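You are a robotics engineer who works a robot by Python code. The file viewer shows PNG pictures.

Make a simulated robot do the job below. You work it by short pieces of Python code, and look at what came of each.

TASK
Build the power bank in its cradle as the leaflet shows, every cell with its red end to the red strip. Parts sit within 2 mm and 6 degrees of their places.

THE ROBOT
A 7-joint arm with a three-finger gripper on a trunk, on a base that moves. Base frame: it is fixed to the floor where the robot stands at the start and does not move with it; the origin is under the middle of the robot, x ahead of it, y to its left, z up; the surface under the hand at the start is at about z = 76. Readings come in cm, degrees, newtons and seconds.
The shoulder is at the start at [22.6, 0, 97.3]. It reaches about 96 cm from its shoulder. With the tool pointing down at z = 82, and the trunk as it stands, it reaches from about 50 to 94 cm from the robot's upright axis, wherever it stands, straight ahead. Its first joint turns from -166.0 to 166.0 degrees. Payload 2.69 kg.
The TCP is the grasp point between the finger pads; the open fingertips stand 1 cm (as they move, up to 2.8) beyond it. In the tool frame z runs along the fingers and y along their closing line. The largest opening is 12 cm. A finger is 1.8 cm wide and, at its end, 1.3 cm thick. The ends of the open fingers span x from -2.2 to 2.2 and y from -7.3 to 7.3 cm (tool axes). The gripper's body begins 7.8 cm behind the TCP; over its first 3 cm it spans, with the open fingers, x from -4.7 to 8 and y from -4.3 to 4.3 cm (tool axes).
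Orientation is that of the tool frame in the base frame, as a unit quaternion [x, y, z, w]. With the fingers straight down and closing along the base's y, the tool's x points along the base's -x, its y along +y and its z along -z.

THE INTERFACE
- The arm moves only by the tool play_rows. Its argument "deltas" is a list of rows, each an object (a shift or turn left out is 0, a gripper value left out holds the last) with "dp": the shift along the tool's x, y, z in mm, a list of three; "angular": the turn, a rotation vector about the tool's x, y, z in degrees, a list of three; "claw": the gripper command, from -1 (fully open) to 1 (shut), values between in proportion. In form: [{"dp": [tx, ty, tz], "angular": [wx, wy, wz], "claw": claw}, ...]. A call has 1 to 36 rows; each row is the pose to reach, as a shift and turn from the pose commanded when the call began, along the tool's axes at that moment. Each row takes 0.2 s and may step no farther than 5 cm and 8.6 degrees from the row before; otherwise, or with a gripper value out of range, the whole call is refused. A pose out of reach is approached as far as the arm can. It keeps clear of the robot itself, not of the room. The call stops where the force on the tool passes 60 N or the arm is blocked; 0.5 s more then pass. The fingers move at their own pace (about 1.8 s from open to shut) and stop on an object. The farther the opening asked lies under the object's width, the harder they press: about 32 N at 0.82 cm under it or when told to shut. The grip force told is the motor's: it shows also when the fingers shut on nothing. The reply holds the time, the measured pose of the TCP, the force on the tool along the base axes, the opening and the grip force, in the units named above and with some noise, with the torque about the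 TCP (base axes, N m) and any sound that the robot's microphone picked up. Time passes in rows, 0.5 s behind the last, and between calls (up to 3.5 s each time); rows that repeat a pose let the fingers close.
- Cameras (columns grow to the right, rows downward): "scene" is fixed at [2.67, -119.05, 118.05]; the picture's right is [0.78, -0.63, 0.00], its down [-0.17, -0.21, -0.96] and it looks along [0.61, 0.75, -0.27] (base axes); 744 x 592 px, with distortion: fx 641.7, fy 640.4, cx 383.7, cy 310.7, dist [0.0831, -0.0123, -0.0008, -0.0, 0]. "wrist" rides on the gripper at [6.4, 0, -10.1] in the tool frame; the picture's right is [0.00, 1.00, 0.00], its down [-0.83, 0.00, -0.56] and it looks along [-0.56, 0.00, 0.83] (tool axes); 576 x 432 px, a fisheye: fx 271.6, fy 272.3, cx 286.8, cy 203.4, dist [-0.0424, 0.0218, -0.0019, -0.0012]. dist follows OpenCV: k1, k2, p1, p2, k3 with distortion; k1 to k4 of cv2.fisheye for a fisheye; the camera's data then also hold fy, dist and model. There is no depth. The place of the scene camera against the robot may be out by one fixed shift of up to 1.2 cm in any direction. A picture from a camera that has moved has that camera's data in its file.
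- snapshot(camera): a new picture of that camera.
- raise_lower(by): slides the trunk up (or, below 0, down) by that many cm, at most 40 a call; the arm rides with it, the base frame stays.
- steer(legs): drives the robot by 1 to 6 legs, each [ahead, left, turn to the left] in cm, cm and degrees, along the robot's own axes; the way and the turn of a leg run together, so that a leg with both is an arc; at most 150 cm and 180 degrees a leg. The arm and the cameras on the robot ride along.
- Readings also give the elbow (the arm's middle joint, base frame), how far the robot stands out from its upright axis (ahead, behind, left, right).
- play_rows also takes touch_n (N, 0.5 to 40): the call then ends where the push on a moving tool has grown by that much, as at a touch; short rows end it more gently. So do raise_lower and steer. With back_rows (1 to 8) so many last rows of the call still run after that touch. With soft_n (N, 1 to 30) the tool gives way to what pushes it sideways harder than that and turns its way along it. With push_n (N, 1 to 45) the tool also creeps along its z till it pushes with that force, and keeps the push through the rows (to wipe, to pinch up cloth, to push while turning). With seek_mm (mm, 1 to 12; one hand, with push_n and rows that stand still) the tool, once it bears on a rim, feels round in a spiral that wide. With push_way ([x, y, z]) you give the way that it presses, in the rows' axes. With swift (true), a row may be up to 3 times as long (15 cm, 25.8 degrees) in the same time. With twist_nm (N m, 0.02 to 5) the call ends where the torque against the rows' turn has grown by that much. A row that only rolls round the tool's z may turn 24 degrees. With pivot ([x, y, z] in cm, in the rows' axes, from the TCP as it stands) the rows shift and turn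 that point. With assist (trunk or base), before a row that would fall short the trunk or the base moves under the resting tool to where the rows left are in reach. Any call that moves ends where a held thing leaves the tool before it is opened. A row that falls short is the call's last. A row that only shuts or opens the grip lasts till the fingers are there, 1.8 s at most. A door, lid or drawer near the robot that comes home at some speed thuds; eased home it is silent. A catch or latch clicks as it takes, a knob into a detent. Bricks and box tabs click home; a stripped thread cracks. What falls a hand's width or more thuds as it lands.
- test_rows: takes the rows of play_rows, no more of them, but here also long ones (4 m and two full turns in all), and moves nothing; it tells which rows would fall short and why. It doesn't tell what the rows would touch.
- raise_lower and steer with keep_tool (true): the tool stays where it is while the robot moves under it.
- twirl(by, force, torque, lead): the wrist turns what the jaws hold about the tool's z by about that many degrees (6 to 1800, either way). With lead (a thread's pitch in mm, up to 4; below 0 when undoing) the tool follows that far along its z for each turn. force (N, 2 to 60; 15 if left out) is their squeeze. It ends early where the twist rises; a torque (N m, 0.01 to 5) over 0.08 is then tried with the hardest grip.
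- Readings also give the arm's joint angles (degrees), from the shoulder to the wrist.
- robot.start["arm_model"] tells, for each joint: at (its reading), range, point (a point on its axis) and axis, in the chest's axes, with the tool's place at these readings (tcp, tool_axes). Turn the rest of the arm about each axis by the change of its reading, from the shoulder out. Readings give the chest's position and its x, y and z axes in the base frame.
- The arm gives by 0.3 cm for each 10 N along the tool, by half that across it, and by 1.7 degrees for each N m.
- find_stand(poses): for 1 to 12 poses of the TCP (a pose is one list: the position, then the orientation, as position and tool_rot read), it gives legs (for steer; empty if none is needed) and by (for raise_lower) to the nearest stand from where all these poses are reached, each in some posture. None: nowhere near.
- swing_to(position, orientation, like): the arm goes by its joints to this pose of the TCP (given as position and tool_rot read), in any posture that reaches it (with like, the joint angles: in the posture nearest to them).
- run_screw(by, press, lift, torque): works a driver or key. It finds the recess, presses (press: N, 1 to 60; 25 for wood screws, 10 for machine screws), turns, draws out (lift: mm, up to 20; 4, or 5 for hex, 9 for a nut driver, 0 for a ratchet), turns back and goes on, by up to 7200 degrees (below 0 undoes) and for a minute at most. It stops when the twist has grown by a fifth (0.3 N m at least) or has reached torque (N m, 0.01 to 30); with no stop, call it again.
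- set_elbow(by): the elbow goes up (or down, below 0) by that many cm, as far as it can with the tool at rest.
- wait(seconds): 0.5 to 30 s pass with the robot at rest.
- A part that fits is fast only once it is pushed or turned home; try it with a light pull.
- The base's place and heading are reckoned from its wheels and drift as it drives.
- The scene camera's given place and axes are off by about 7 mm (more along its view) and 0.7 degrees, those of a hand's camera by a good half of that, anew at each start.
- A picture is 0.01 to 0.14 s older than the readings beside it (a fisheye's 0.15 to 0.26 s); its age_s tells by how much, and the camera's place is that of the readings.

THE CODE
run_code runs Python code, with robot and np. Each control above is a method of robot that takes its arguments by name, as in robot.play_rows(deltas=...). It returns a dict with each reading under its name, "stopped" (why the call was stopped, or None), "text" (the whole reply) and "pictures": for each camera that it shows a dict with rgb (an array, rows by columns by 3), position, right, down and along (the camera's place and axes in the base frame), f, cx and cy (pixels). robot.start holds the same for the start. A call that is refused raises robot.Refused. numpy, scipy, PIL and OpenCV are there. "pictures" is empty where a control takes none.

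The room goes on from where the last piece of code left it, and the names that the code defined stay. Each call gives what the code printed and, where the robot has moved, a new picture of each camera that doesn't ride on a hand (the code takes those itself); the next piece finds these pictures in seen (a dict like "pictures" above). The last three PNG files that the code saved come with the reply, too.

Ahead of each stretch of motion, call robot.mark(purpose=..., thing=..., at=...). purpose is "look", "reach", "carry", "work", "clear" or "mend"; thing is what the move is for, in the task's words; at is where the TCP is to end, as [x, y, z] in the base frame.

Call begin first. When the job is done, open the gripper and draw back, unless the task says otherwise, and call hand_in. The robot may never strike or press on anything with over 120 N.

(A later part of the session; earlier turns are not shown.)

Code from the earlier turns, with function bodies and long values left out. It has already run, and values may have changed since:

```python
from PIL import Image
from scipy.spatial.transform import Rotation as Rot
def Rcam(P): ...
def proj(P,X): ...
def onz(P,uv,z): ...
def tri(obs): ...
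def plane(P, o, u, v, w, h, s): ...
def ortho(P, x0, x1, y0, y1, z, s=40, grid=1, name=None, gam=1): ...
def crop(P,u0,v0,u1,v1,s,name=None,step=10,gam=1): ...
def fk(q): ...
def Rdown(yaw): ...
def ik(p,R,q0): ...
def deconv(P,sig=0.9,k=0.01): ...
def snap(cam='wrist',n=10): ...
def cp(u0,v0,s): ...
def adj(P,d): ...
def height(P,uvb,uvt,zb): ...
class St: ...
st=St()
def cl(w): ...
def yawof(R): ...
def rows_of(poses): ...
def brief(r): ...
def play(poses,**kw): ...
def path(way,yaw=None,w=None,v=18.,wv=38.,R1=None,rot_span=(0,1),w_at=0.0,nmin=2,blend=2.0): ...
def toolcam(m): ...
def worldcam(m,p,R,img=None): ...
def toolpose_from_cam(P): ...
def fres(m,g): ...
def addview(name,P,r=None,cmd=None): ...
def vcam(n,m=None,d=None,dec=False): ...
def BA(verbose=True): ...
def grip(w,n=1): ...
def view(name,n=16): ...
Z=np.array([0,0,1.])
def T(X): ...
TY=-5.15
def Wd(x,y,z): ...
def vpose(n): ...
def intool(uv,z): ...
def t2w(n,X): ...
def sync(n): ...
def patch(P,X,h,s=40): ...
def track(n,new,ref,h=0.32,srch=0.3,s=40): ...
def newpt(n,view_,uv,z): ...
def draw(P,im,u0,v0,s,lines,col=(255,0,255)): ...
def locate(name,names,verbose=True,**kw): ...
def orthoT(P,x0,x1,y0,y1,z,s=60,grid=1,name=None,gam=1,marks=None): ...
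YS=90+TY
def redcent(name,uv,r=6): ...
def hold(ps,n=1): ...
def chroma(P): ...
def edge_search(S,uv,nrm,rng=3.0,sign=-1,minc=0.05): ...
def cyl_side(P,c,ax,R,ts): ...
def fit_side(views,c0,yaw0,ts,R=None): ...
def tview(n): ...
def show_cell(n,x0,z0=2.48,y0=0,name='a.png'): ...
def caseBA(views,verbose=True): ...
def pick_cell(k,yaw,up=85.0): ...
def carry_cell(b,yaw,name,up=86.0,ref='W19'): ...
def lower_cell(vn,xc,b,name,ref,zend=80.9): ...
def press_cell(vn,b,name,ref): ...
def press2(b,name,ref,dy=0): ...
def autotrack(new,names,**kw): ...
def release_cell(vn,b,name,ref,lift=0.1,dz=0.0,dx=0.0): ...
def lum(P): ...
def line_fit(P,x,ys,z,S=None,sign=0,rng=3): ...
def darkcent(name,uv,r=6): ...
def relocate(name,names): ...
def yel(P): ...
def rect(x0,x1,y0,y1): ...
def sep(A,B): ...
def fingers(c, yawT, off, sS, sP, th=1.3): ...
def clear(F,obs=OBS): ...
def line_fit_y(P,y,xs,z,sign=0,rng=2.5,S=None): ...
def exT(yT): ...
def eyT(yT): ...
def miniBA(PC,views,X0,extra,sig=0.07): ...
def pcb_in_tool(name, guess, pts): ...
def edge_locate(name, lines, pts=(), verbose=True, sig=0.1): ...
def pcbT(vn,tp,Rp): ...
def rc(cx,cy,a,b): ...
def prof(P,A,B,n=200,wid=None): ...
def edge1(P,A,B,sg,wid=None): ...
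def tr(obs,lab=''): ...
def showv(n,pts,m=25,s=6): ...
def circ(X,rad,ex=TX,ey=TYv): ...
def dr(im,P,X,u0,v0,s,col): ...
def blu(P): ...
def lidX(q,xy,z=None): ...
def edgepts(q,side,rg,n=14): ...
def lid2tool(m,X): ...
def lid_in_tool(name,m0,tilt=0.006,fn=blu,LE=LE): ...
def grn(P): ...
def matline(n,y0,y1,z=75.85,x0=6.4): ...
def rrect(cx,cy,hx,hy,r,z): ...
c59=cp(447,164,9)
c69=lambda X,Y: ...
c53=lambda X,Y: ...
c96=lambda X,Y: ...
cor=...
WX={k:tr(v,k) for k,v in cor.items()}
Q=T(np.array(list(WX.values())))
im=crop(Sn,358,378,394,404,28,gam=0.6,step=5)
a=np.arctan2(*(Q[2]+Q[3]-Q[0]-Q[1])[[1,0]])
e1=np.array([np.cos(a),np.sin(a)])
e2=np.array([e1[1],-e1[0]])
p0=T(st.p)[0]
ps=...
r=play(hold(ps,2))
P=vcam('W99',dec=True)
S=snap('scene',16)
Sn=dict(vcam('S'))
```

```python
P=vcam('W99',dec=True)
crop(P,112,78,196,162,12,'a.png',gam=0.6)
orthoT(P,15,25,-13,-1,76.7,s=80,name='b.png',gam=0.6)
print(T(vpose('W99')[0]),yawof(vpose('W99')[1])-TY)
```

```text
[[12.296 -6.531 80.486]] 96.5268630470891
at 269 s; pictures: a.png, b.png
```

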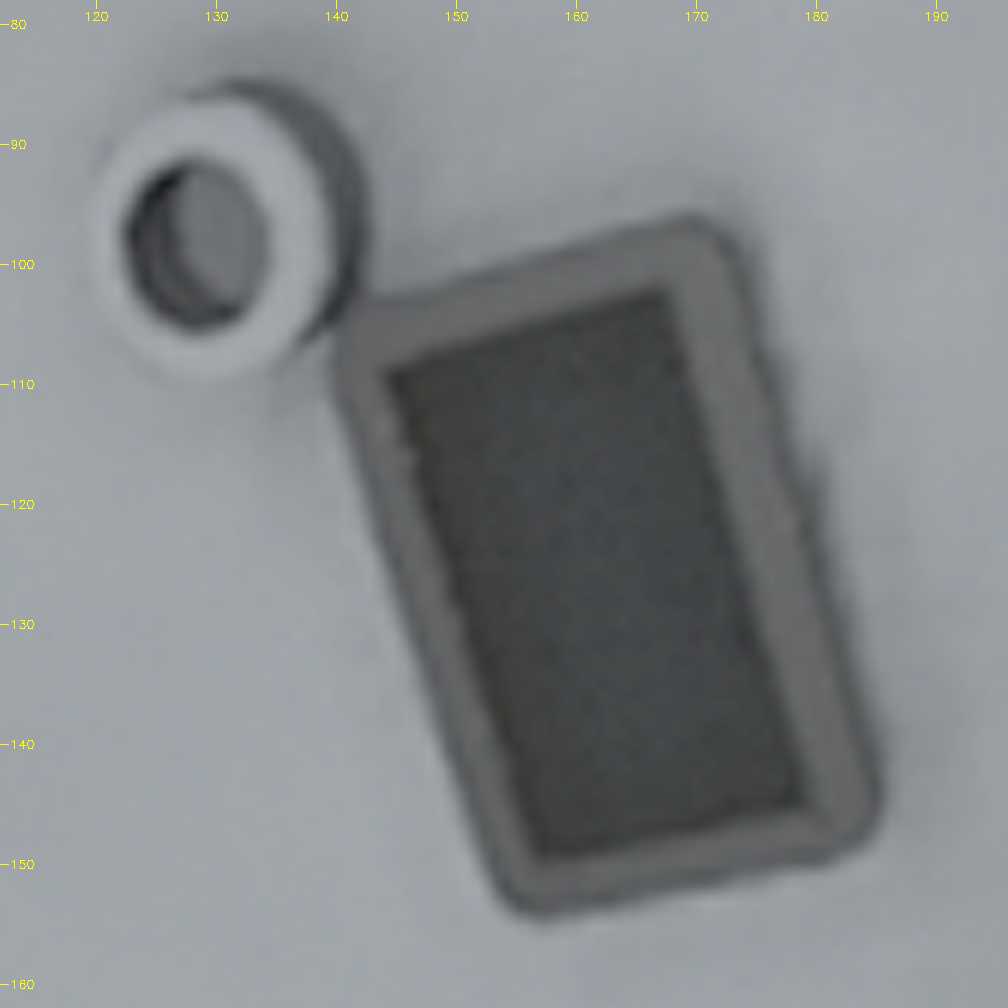

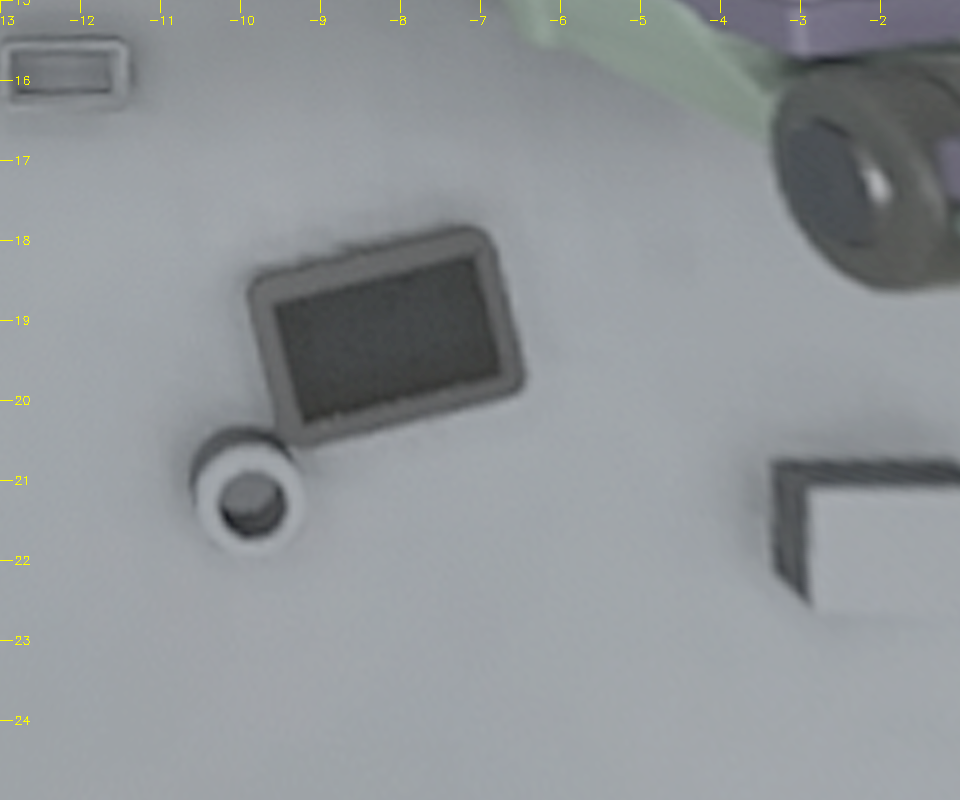

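```python
sync('W99')
robot.mark(purpose='mend',thing='window',at=list(map(float,Wd(19.2,-8.2,79.2))))
ps=path([Wd(15.7,-7.4,81.1),Wd(19.2,-8.2,80.6)],yaw=TY+102.9,v=10,blend=3)
r=play(hold(ps,2))
print(T(np.array(r['position'])),r['stopped'])
P=view('W100')
crop(P,235,110,335,205,10,'a.png',gam=0.6)
S=snap('scene',16)
crop(deconv(S,0.7,0.015),392,360,446,405,20,'b.png',gam=0.7,step=5);
```

```text
t 270.7 pos [69.73, -46.41, 80.65] yaw 97.5 z [ 0.005  0.003 -1.   ] F [0.3, 0.0, -1.0] T [0.0, 0.02, -0.02] w 3.24 0.1 q [-13.9, 99.8, 91.5, 79.8, 80.5, 90.3, 16.4] STOP None
    mean force: [0.34, 0.2, -0.42] | joints allow a turn about the tool's z of: [150.0, -190.0]
[[19.169 -8.257 80.65 ]] None
at 271 s; pictures: scene, a.png, b.png
```

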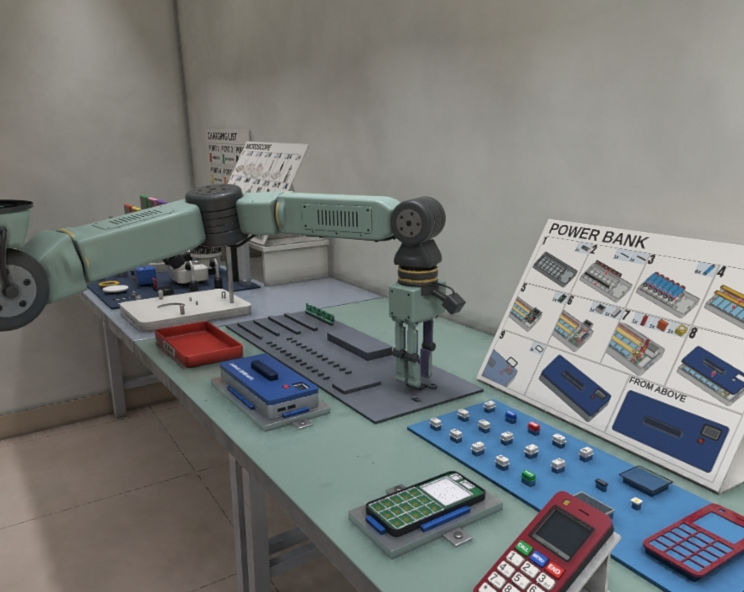

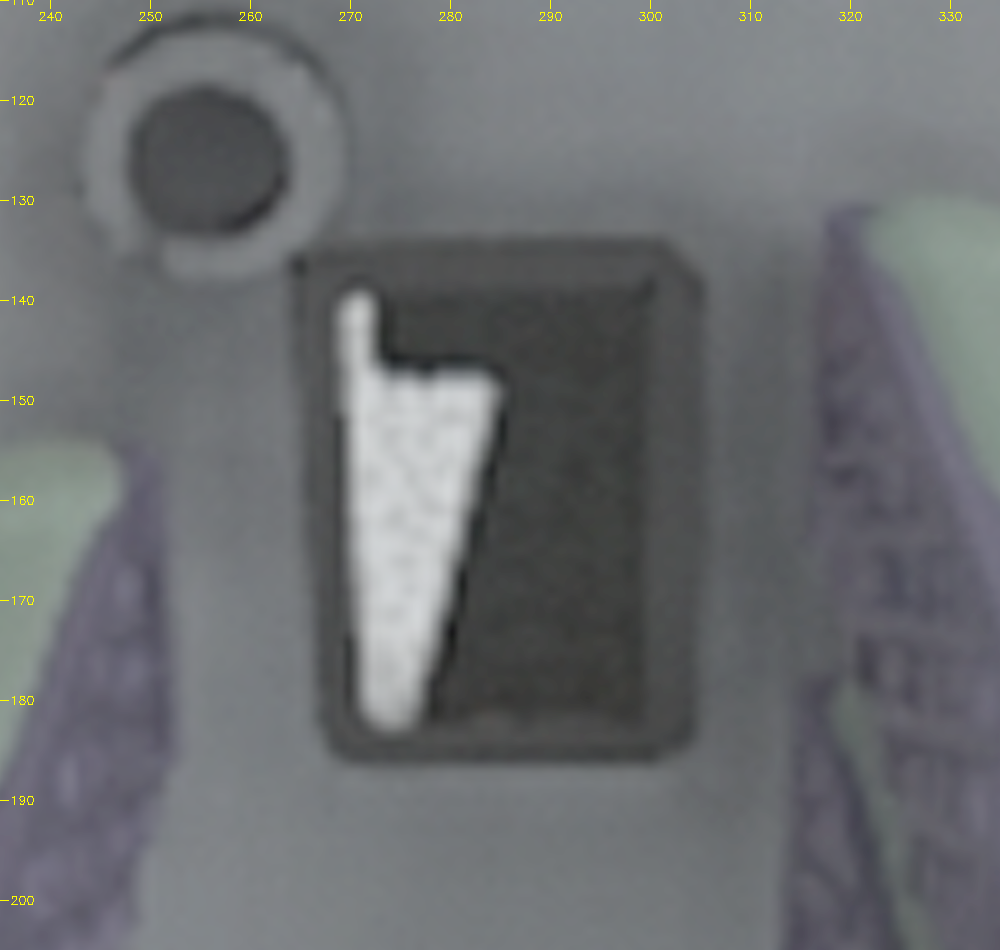

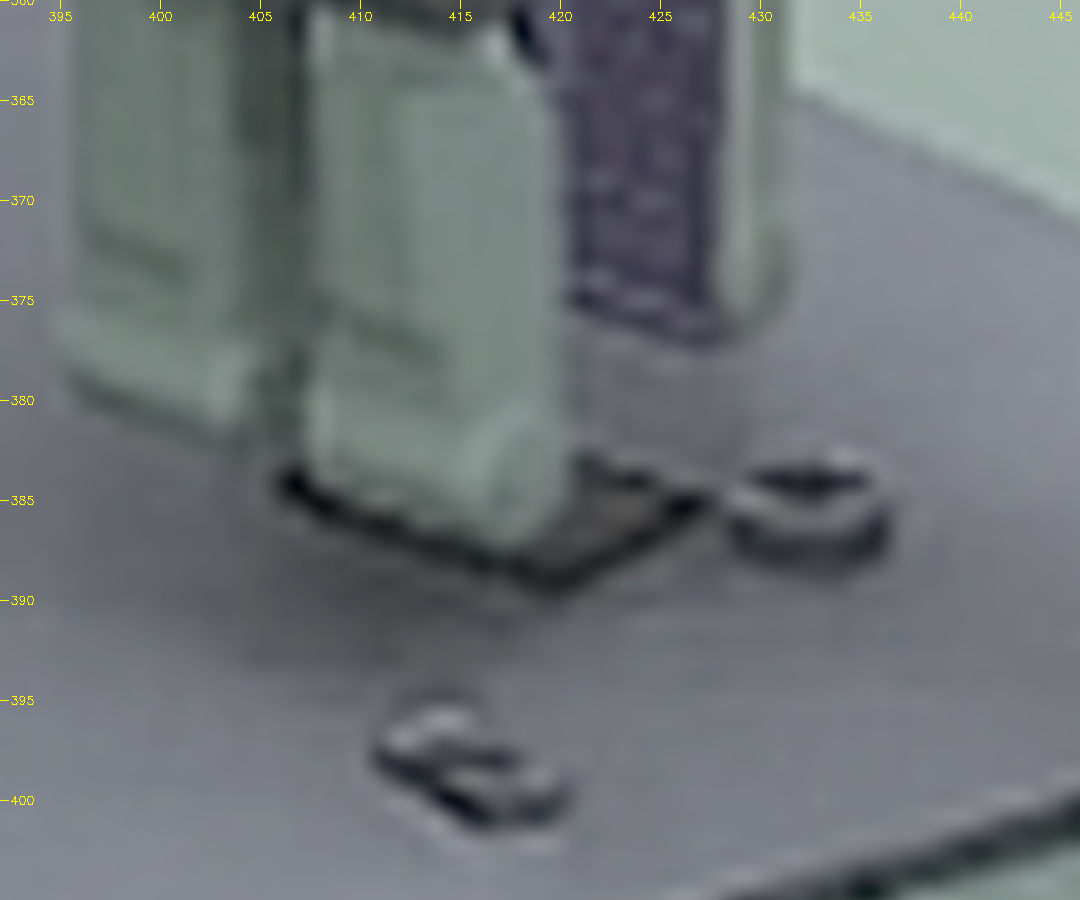

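```python
c=cp(235,110,10)
p,R=vpose('W100');print(T(p),yawof(R)-TY)
gl=np.array([c(338,291),c(652,291),c(643,722),c(362,724)])
a=cp(112,78,12)
for k,u1,u2 in zip('ABCD',gl,[a(385,372),a(668,288),a(812,808),a(535,861)]):
    X=tr([('W100',u1),('W99',u2)],k); print((X-p)@R)
for z in [3.8,3.9,4.0]:
    X=intool(gl,z);print(z,X.mean(0).round(3),round((X[0,0]+X[1,0]-X[2,0]-X[3,0])/2,3),round((X[1,1]+X[2,1]-X[0,1]-X[3,1])/2,3),'ang',np.degrees(np.arctan2((X[0,1]+X[1,1]-X[2,1]-X[3,1]),(X[0,0]+X[1,0]-X[2,0]-X[3,0]))).round(2))
    print(intool(np.array([c(294,320),c(708,320),c(321,710),c(696,710),c(510,767)]),z).round(2).tolist())
print('ring',intool(np.array([c(212,160),c(212,284)]),3.9))
```

```text
[[19.24  -8.228 80.648]] 102.82417852841458
A [20.35 -9.2  76.56] [[-0.3, 0.7], [0.2, -0.7]]
[ 1.20717669 -0.84516684  4.09115294]
B [18.74 -9.65 76.78] [[-0.4, 0.9], [0.2, -0.9]]
[1.28448264 0.82303235 3.85959284]
C [18.14 -7.13 76.78] [[-0.1, 0.2], [0.1, -0.3]]
[-1.30554549  0.84623526  3.86461695]
D [19.7  -6.73 76.69] [[0.1, -0.1], [-0.0, 0.1]]
[-1.35356892 -0.75732594  3.96843736]
3.8 [0.049 0.032 3.8  ] 2.617 1.622 ang -0.74
[[1.2, -1.04, 3.8], [1.19, 1.14, 3.8], [-1.17, -0.98, 3.8], [-1.17, 1.15, 3.8], [-1.55, 0.09, 3.8]]
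3.9 [1.0e-03 3.1e-02 3.9e+00] 2.636 1.634 ang -0.74
[[1.16, -1.05, 3.9], [1.16, 1.14, 3.9], [-1.23, -0.99, 3.9], [-1.23, 1.15, 3.9], [-1.61, 0.09, 3.9]]
4.0 [-0.046  0.031  4.   ] 2.656 1.646 ang -0.74
[[1.12, -1.06, 4.0], [1.12, 1.15, 4.0], [-1.29, -1.0, 4.0], [-1.29, 1.16, 4.0], [-1.67, 0.09, 4.0]]
ring [[ 2.06857893 -1.45299162  3.9       ]
 [ 1.37102444 -1.48317628  3.9       ]]
at 271 s; pictures: none, as the robot has not moved
```

```python
robot.mark(purpose='reach',thing='window',at=list(map(float,st.p-Z*1.45)))
q=st.p+st.R@np.array([0,0.09,0.0]); R1=Rot.from_euler('z',0.6,degrees=True).as_matrix()@st.R
ps=[(q-Z*d,R1,None) for d in [0.2,0.55,0.9,1.2,1.38,1.45]]
r=play(hold(ps,2),touch_n=2.5)
print(T(np.array(r['position'])),r['stopped'])
P=view('W101')
crop(P,235,115,335,210,10,'a.png',gam=0.6)
S=snap('scene',16)
crop(deconv(S,0.7,0.015),392,360,446,405,20,'b.png',gam=0.7,step=5);
```

```text
t 272.5 pos [69.8, -46.4, 79.37] yaw 98.1 z [ 0.004  0.002 -1.   ] F [-0.5, 0.9, 0.9] T [0.02, 0.0, 0.02] w 3.24 0.1 q [-14.0, 98.9, 92.3, 80.4, 81.2, 89.3, 15.5] STOP stopped in row 6: the force on the tool changed by as much as was asked; the commanded pose now lies on the row's line, as far along as the tool got
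    joints allow a turn about the tool's z of: [150.0, -190.0] | stopped in row 6: the force on the tool changed by as much as was asked; the commanded pose now lies on the row's line, as far along as the tool got
[[19.238 -8.241 79.37 ]] stopped in row 6: the force on the tool changed by as much as was asked; the commanded pose now lies on the row's line, as far along as the tool got
at 272 s; pictures: scene, a.png, b.png
```

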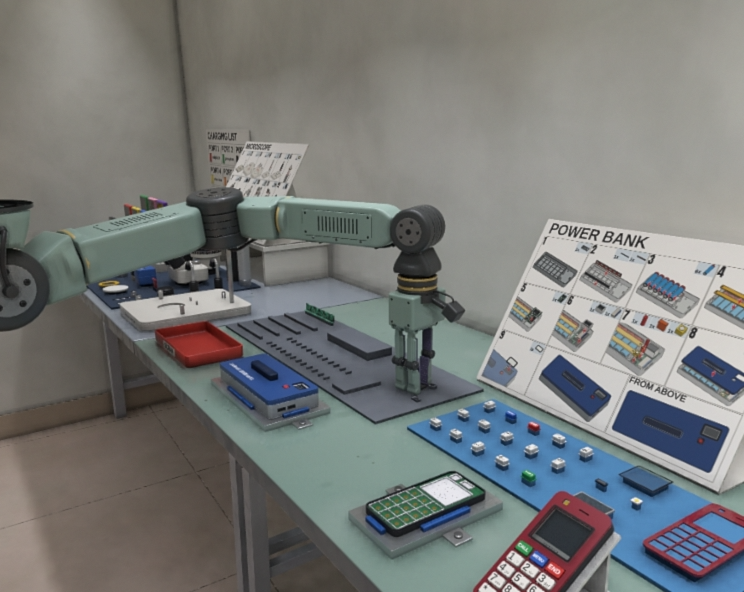

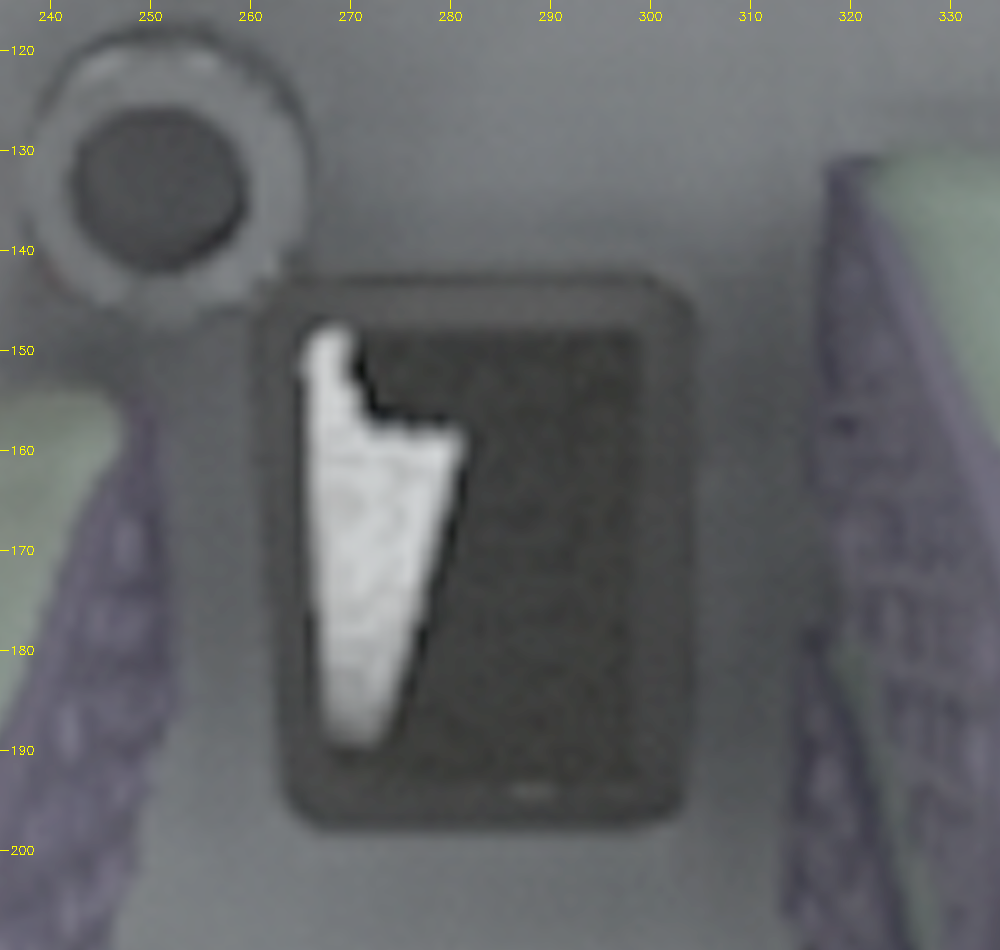

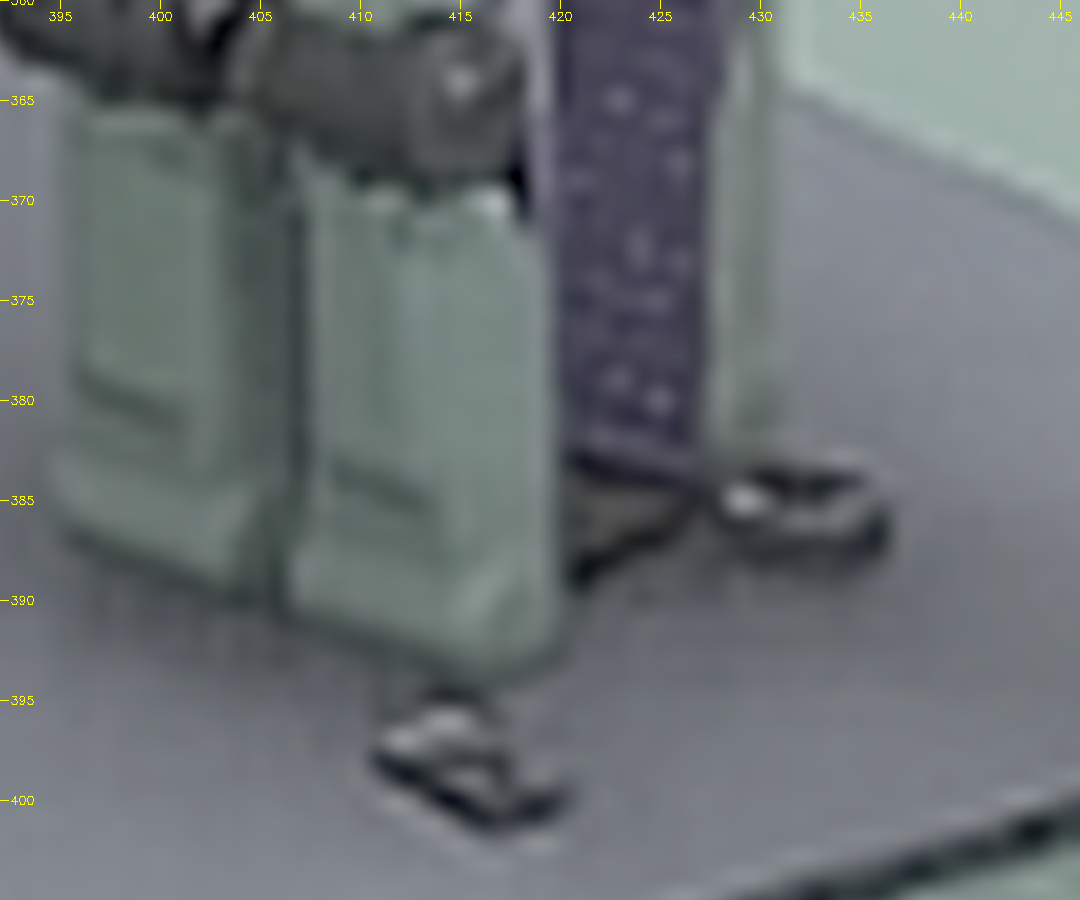

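```python
r=play([(st.p,st.R,cl(1.6)),(st.p,st.R,None)])
print(T(np.array(r['position'])))
P=view('W102')
crop(P,235,115,335,210,10,'a.png',gam=0.6)
c=cp(235,115,10)
for z in [2.3,2.4,2.5,2.6,2.7]:
    X=intool(np.array([c(251,400),c(697,400),c(276,760),c(688,760),c(480,832),c(480,270),c(500,329),c(500,783)]),z);print(z,(X[1,1]-X[0,1]).round(3),(X[3,1]-X[2,1]).round(3),X[4:,0].round(3))
```

```text
t 273.6 pos [69.79, -46.41, 79.38] yaw 98.0 z [ 0.007  0.002 -1.   ] F [0.5, 0.5, -0.2] T [0.01, 0.0, 0.0] w 2.21 19.2 q [-14.0, 98.9, 92.3, 80.4, 81.2, 89.3, 15.5] STOP None
    mean force: [0.09, -0.16, 0.07] | joints allow a turn about the tool's z of: [150.0, -190.0]
[[19.229 -8.252 79.38 ]]
2.3 2.137 2.124 [-1.36   1.769  1.468 -1.059]
2.4 2.155 2.141 [-1.425  1.731  1.427 -1.121]
2.5 2.172 2.159 [-1.49   1.692  1.386 -1.184]
2.6 2.19 2.177 [-1.556  1.653  1.344 -1.246]
2.7 2.208 2.195 [-1.621  1.614  1.303 -1.309]
at 274 s; pictures: scene, a.png
```

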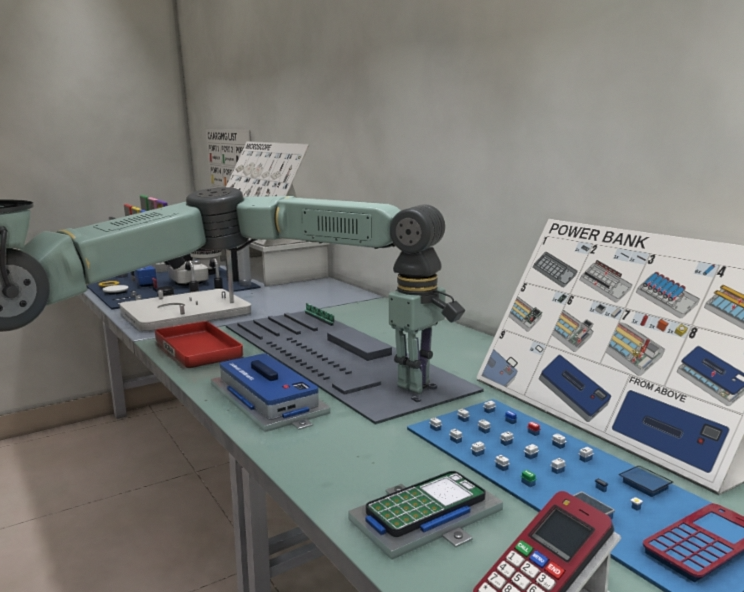

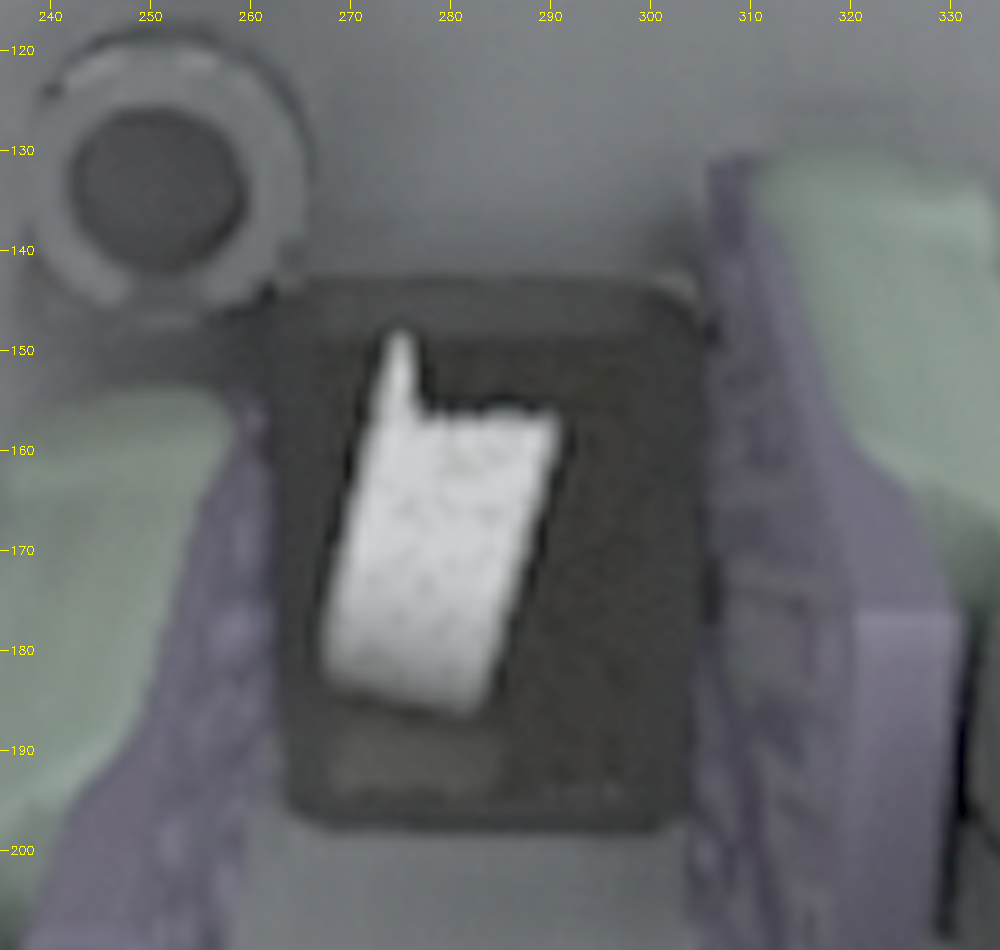

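```python
sync('W102')
robot.mark(purpose='carry',thing='window',at=list(map(float,Wd(0.05,-4.13,82.85))))
p0=T(st.p)[0]
ps=path([Wd(p0[0],p0[1],85.0),Wd(0.05,-4.13,85.3),Wd(0.05,-4.13,83.7)],yaw=YS,blend=2.0,v=14,rot_span=(0.15,0.85))
r=play(hold(ps,2))
print(T(np.array(r['position'])),r['stopped'])
P=view('W103')
crop(P,220,95,380,235,7,'a.png',gam=0.6)
S=snap('scene',16)
crop(deconv(S,0.7,0.015),272,362,324,402,20,'b.png',gam=0.7,step=5);
```

```text
t 276.5 pos [51.02, -40.59, 83.63] yaw 85.2 z [-0.003 -0.003 -1.   ] F [-0.8, -0.2, 0.2] T [0.04, -0.04, -0.04] w 2.21 18.8 q [-32.1, 103.9, 82.0, 121.5, 73.7, 89.3, 4.4] STOP None
    mean force: [0.52, 0.05, -0.37] | joints allow a turn about the tool's z of: [170.0, -180.0]
[[ 1.200e-02 -4.140e+00  8.363e+01]] None
at 277 s; pictures: scene, a.png, b.png
```

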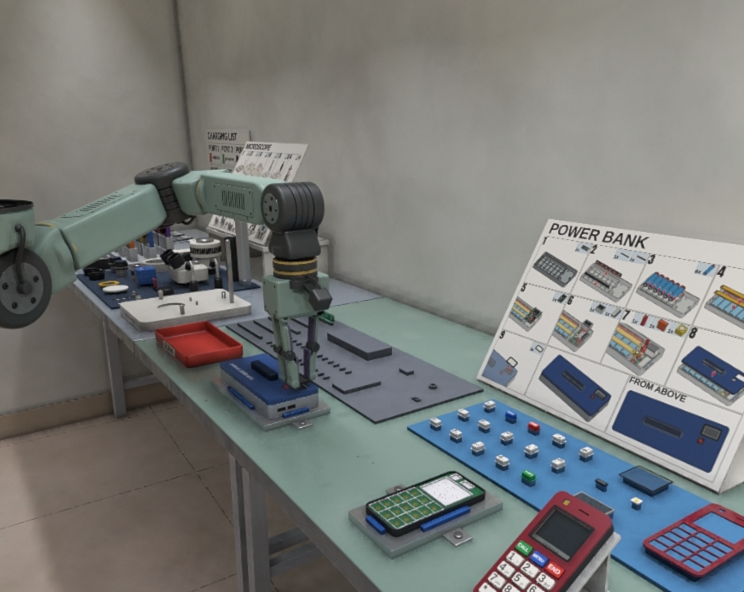

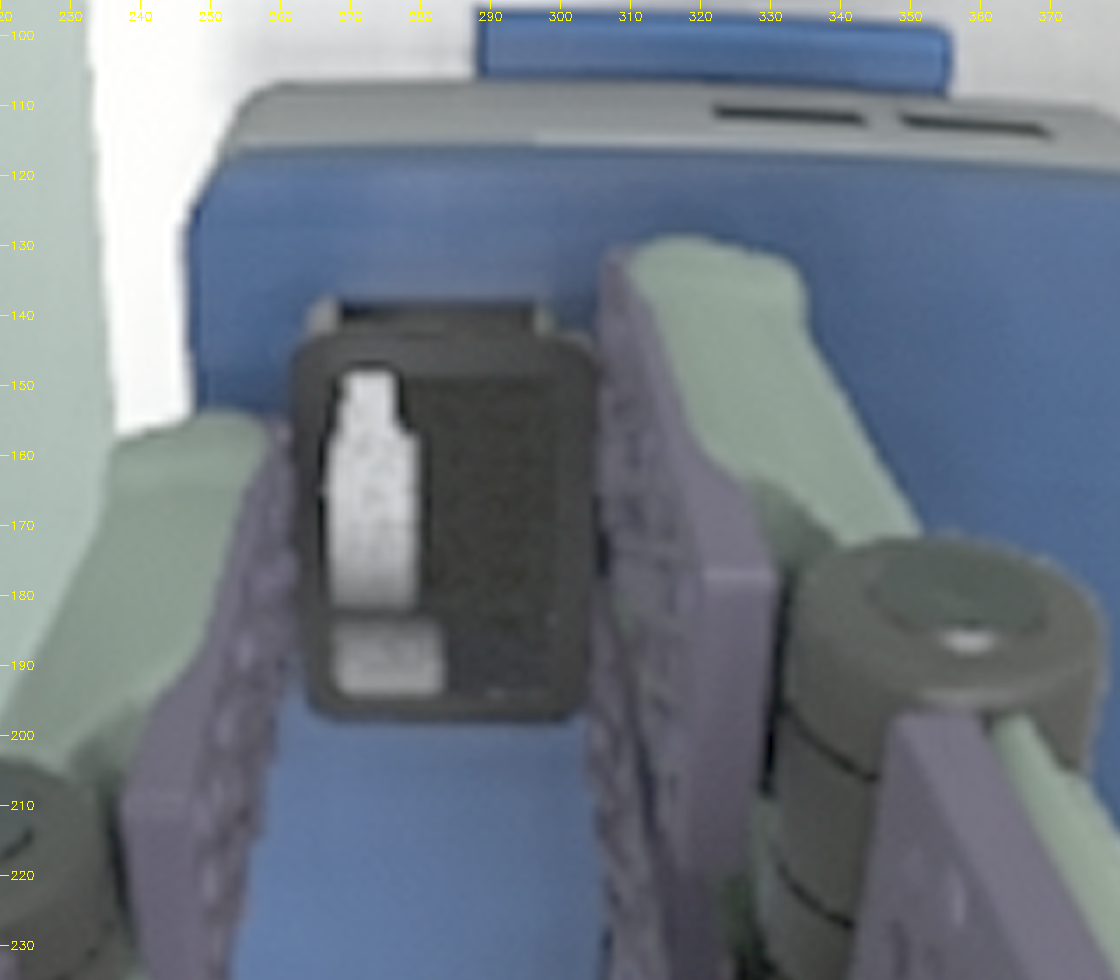

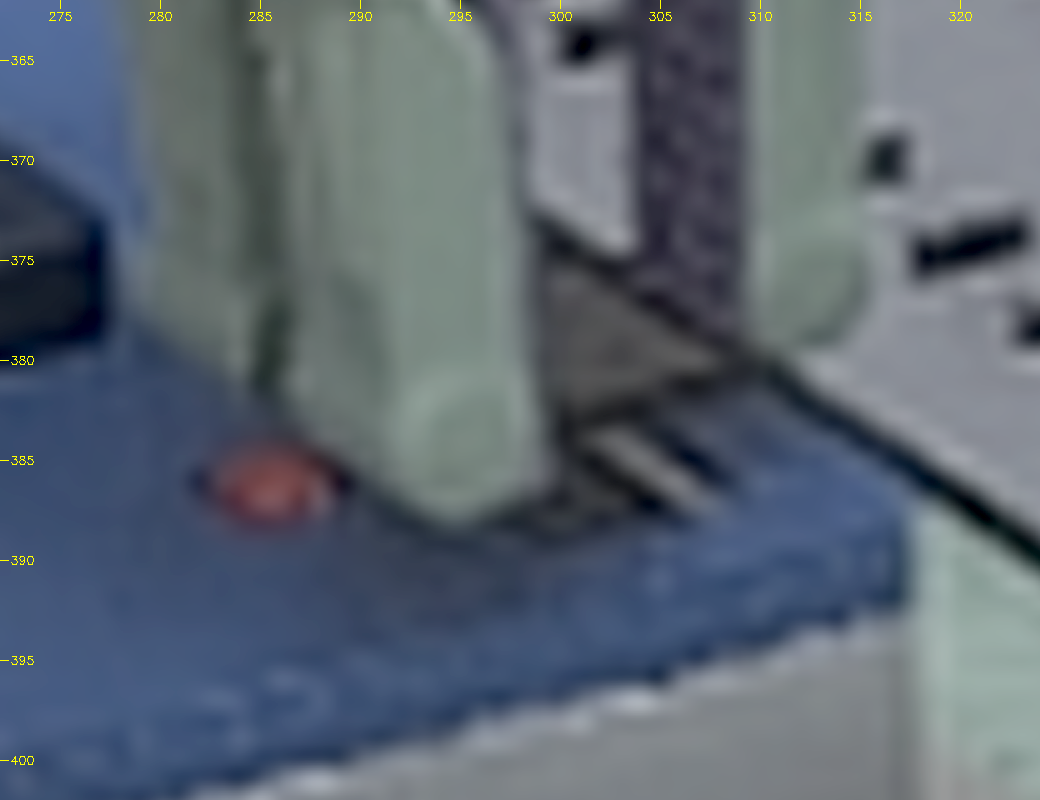

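```python
Pt=tview('W103'); crop(Pt,255,128,315,205,14,'a.png',gam=0.55,step=5)
c=cp(220,95,7)
I=dict(Pt); B=blu(Pt); Ib={'rgb':np.repeat(B[...,None],3,2)}
ne=[edge1(Ib,(u,133),(u,141),-1,[(k,0) for k in range(-2,3)]) for u in (273,282,292)]
le=edge1(Ib,(260,140),(268,140),-1,[(0,-0.5),(0,0.5)]); re=edge1(Ib,(296,140),(303,140),1,[(0,-0.5),(0,0.5)])
fe=[edge1(Ib,(u,194),(u,202),1,[(k,0) for k in range(-2,3)]) for u in (272,284,296)]
ls=[edge1(Ib,(240,v),(252,v),1,[(0,-1),(0,1)]) for v in (132,140,150)]
print(np.round(ne,2),le,re,np.round(fe,2))
for z in [3.6,3.7,3.8]:
    print(z,'near',intool(np.array(ne),z)[:,:2].round(3).tolist(),'l/r',intool(np.array([le,re]),z)[:,1].round(3),'lid side',intool(np.array(ls),z)[:,:2].round(3).tolist())
for z in [2.5,2.6]: print(z,'far',intool(np.array(fe),z)[:,:2].round(3).tolist(),'sides',intool(np.array([c(291,400),c(601,400),c(305,690),c(590,690)]),z)[:,1].round(3),'glass',intool(np.array([c(480,375),c(400,695)]),z)[:,0].round(3))
print(T(vpose('W103')[0]),yawof(vpose('W103')[1])-TY)
```

```text
[[273.   137.99]
 [282.   137.84]
 [292.   137.88]] [264.08941313 140.        ] [298.92062499 140.        ] [[272.   198.19]
 [284.   198.59]
 [296.   198.73]]
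3.6 near [[1.492, -0.575], [1.498, -0.111], [1.496, 0.404]] l/r [-1.04   0.763] lid side [[1.851, -1.948], [1.405, -1.957], [0.834, -1.956]]
3.7 near [[1.455, -0.58], [1.461, -0.113], [1.459, 0.406]] l/r [-1.049  0.767] lid side [[1.816, -1.964], [1.367, -1.973], [0.792, -1.972]]
3.8 near [[1.418, -0.586], [1.424, -0.115], [1.422, 0.408]] l/r [-1.058  0.772] lid side [[1.782, -1.979], [1.329, -1.988], [0.75, -1.988]]
2.5 far [[-1.49, -0.65], [-1.515, -0.011], [-1.523, 0.628]] sides [-1.087  1.059 -1.087  1.059] glass [ 1.351 -1.245]
2.6 far [[-1.555, -0.656], [-1.58, -0.012], [-1.589, 0.632]] sides [-1.097  1.067 -1.097  1.067] glass [ 1.309 -1.308]
[[-4.9000e-02 -4.1710e+00  8.3632e+01]] 90.45214410142442
at 277 s; pictures: a.png
```

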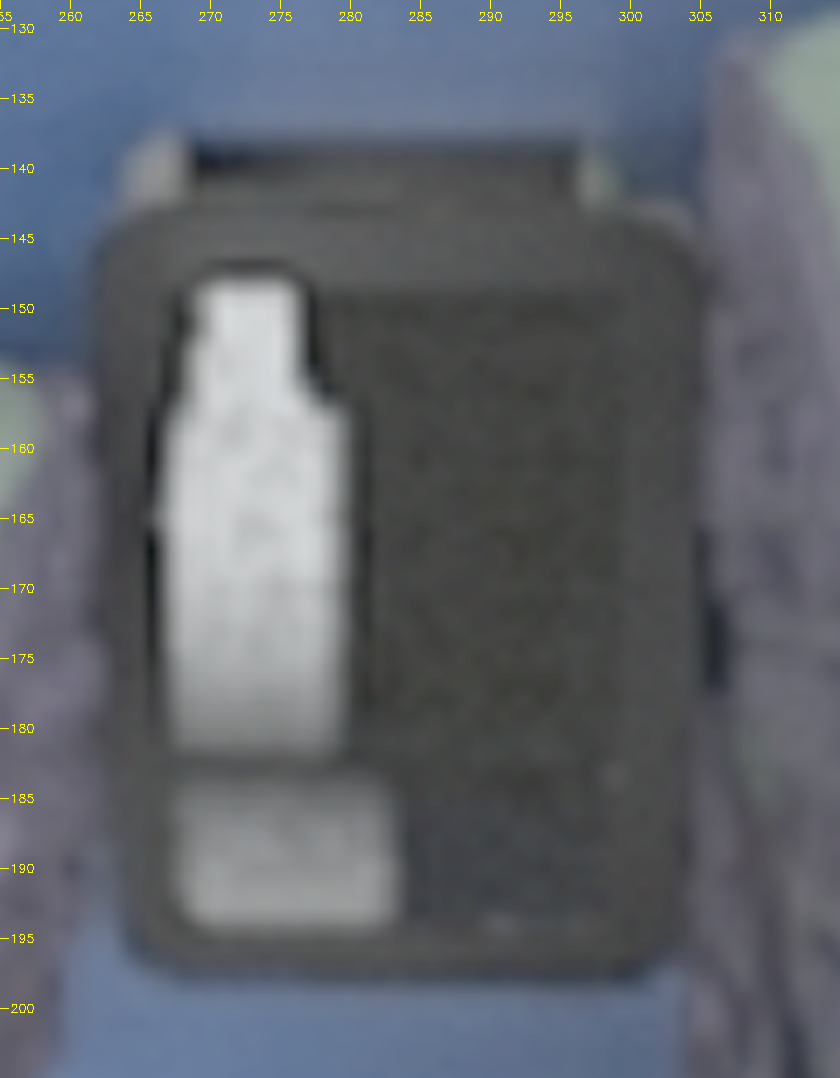

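```python
q=st.p+st.R@np.array([0.02,-0.135,0.0]); R1=Rot.from_euler('z',-0.3,degrees=True).as_matrix()@st.R
ps=[(q-Z*d,R1,None) for d in [0.1,0.3,0.48,0.6,0.72,0.84,0.96,1.08]]
r=play(hold(ps,1),touch_n=2.5)
print(T(np.array(r['position'])),r['stopped'],[l for l in r['text'].split('\n') if 'heard' in l])
P=view('W104')
crop(P,220,95,380,235,7,'a.png',gam=0.6)
S=snap('scene',16)
crop(deconv(S,0.7,0.015),272,362,324,402,20,'b.png',gam=0.7,step=5);
```

```text
t 278.4 pos [51.11, -40.65, 82.91] yaw 84.7 z [-0.006 -0.003 -1.   ] F [0.1, 0.5, -0.2] T [-0.04, 0.01, 0.0] w 2.21 18.6 q [-32.0, 103.4, 82.8, 121.4, 74.6, 88.9, 5.0] STOP stopped in row 7: the force on the tool changed by as much as was asked; the commanded pose now lies on the row's line, as far along as the tool got
    joints allow a turn about the tool's z of: [170.0, -180.0] | stopped in row 7: the force on the tool changed by as much as was asked; the commanded pose now lies on the row's line, as far along as the tool got
[[ 0.107 -4.192 82.91 ]] stopped in row 7: the force on the tool changed by as much as was asked; the commanded pose now lies on the row's line, as far along as the tool got []
at 278 s; pictures: scene, a.png, b.png
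```

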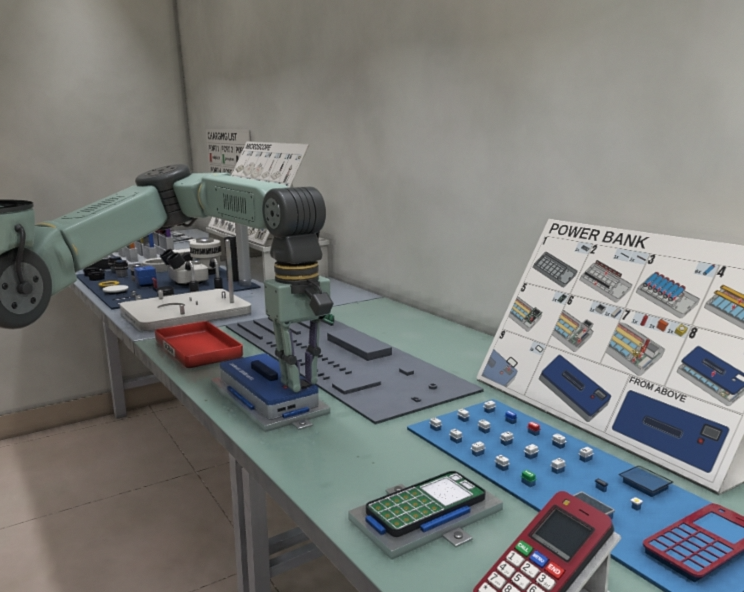

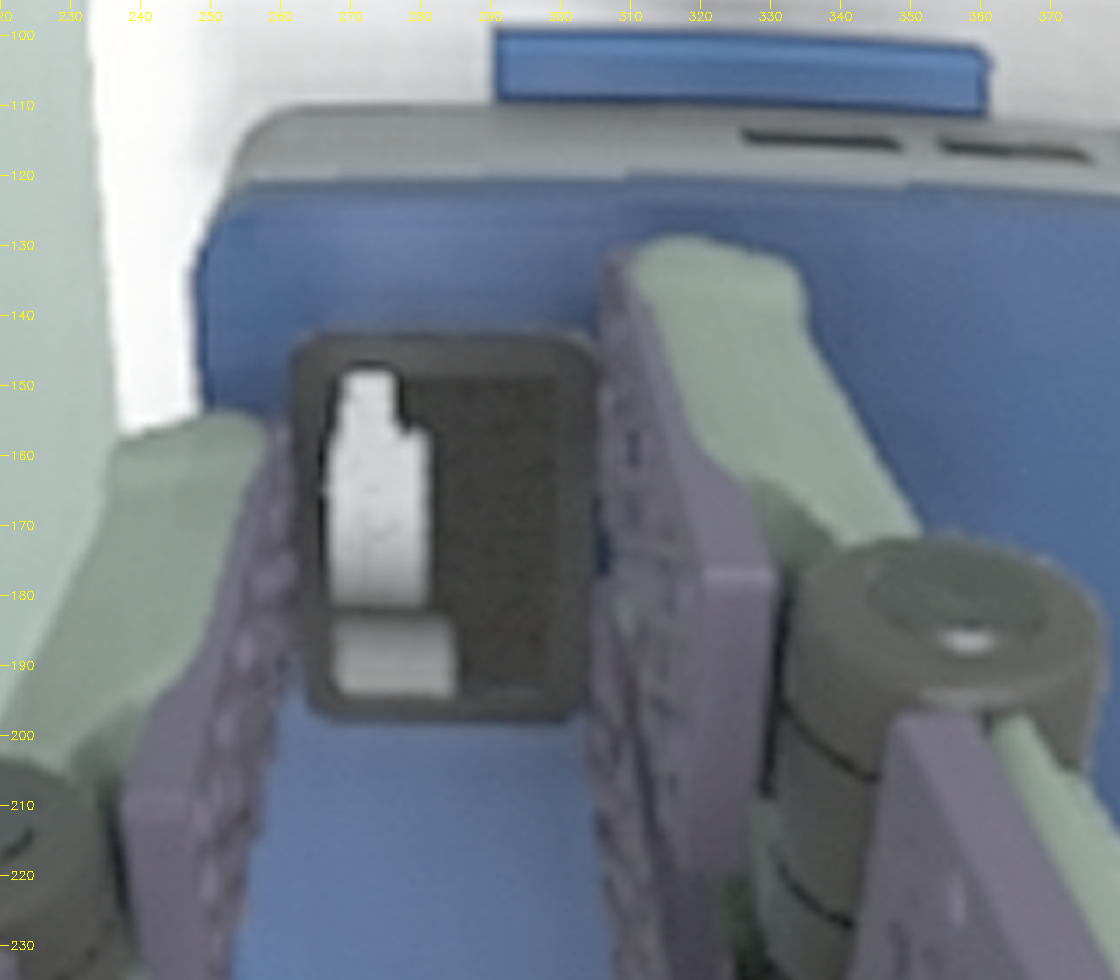

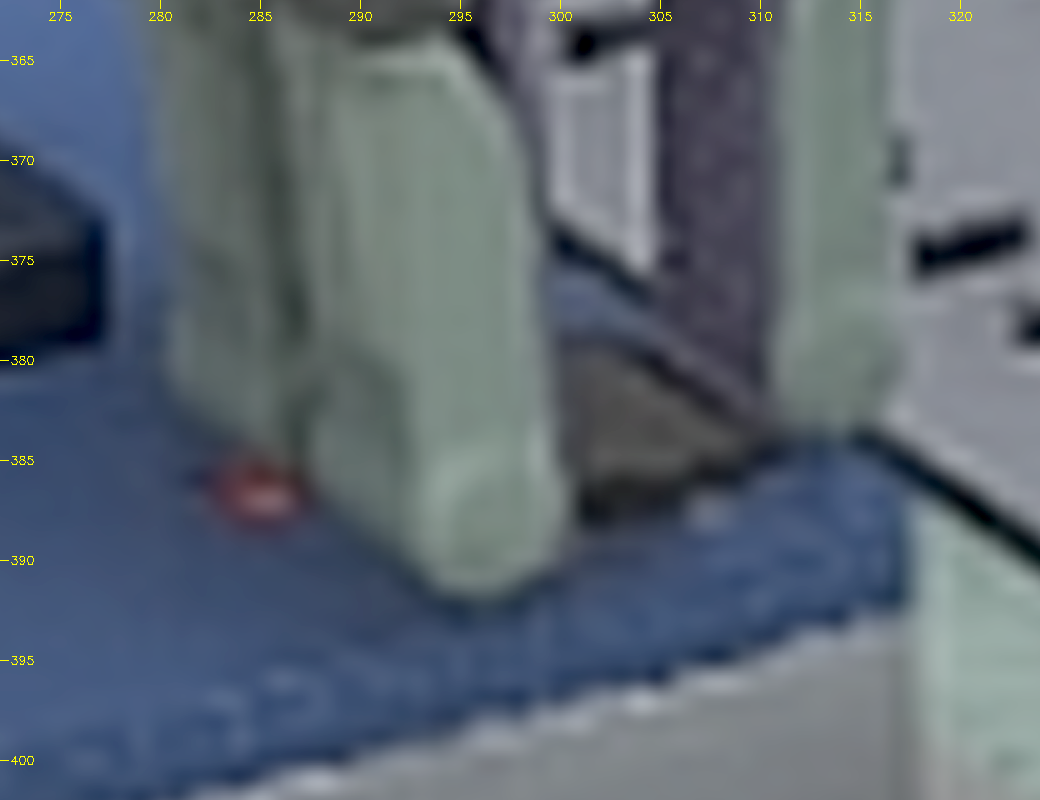

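```python
def lidedges(n,zt):
    Pt=tview(n); Ib={'rgb':np.repeat(blu(Pt)[...,None],3,2)}
    ls=np.array([edge1(Ib,(240,v),(254,v),1,[(0,-1),(0,1)]) for v in (135,142,150)])
    en=np.array([edge1(Ib,(u,112),(u,128),1,[(k,0) for k in range(-3,4)]) for u in (268,282,296,320,345)])
    A=intool(ls,zt);B=intool(en,zt+0.85)
    print(n,'side y',A[:,1].mean().round(3),'end x',B[:,0].round(3))
lidedges('W103',3.7)
for z in [2.9,2.98,3.1]: lidedges('W104',z)
print(T(vpose('W104')[0]),yawof(vpose('W104')[1])-TY)
```

```text
W103 side y -1.972 end x [2.381 2.426 2.431 2.438 2.44 ]
W104 side y -1.792 end x [2.348 2.342 2.435 2.455 2.449]
W104 side y -1.804 end x [2.323 2.318 2.411 2.431 2.426]
W104 side y -1.822 end x [2.287 2.282 2.375 2.396 2.39 ]
[[ 0.111 -4.214 82.915]] 89.94454473285607
at 278 s; pictures: none, as the robot has not moved
```

```python
r=play([(st.p,st.R,cl(2.65)),(st.p,st.R,None),(st.p,st.R,None)])
print([l for l in r['text'].split('\n') if 'heard' in l])
P=view('W105')
crop(P,220,95,380,235,7,'a.png',gam=0.6)
S=snap('scene',16)
crop(deconv(S,0.7,0.015),272,362,324,402,20,'b.png',gam=0.7,step=5)
lidedges('W105',2.98)
Pt=tview('W105'); Ib={'rgb':np.repeat(blu(Pt)[...,None],3,2)}
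fe=np.array([edge1(Ib,(u,190),(u,202),1,[(k,0) for k in range(-2,3)]) for u in (272,284,296)]); ne=np.array([edge1(Ib,(u,136),(u,146),-1,[(k,0) for k in range(-2,3)]) for u in (272,284,296)])
print(fe.round(2),ne.round(2))
```

```text
t 279.4 pos [51.12, -40.64, 82.93] yaw 84.5 z [-0.004  0.004 -1.   ] F [0.8, 0.0, 1.1] T [-0.01, 0.0, -0.04] w 2.63 0.2 q [-31.8, 103.6, 82.9, 121.4, 74.6, 89.0, 4.8] STOP None
    mean force: [-0.43, 0.09, 1.29] | joints allow a turn about the tool's z of: [170.0, -180.0]
[]
W105 side y -1.78 end x [2.339 2.353 2.439 2.446 2.454]
[[272.   196.8 ]
 [284.   196.74]
 [296.   196.72]] [[272.   140.81]
 [284.   140.87]
 [296.   140.6 ]]
at 279 s; pictures: scene, a.png, b.png
```

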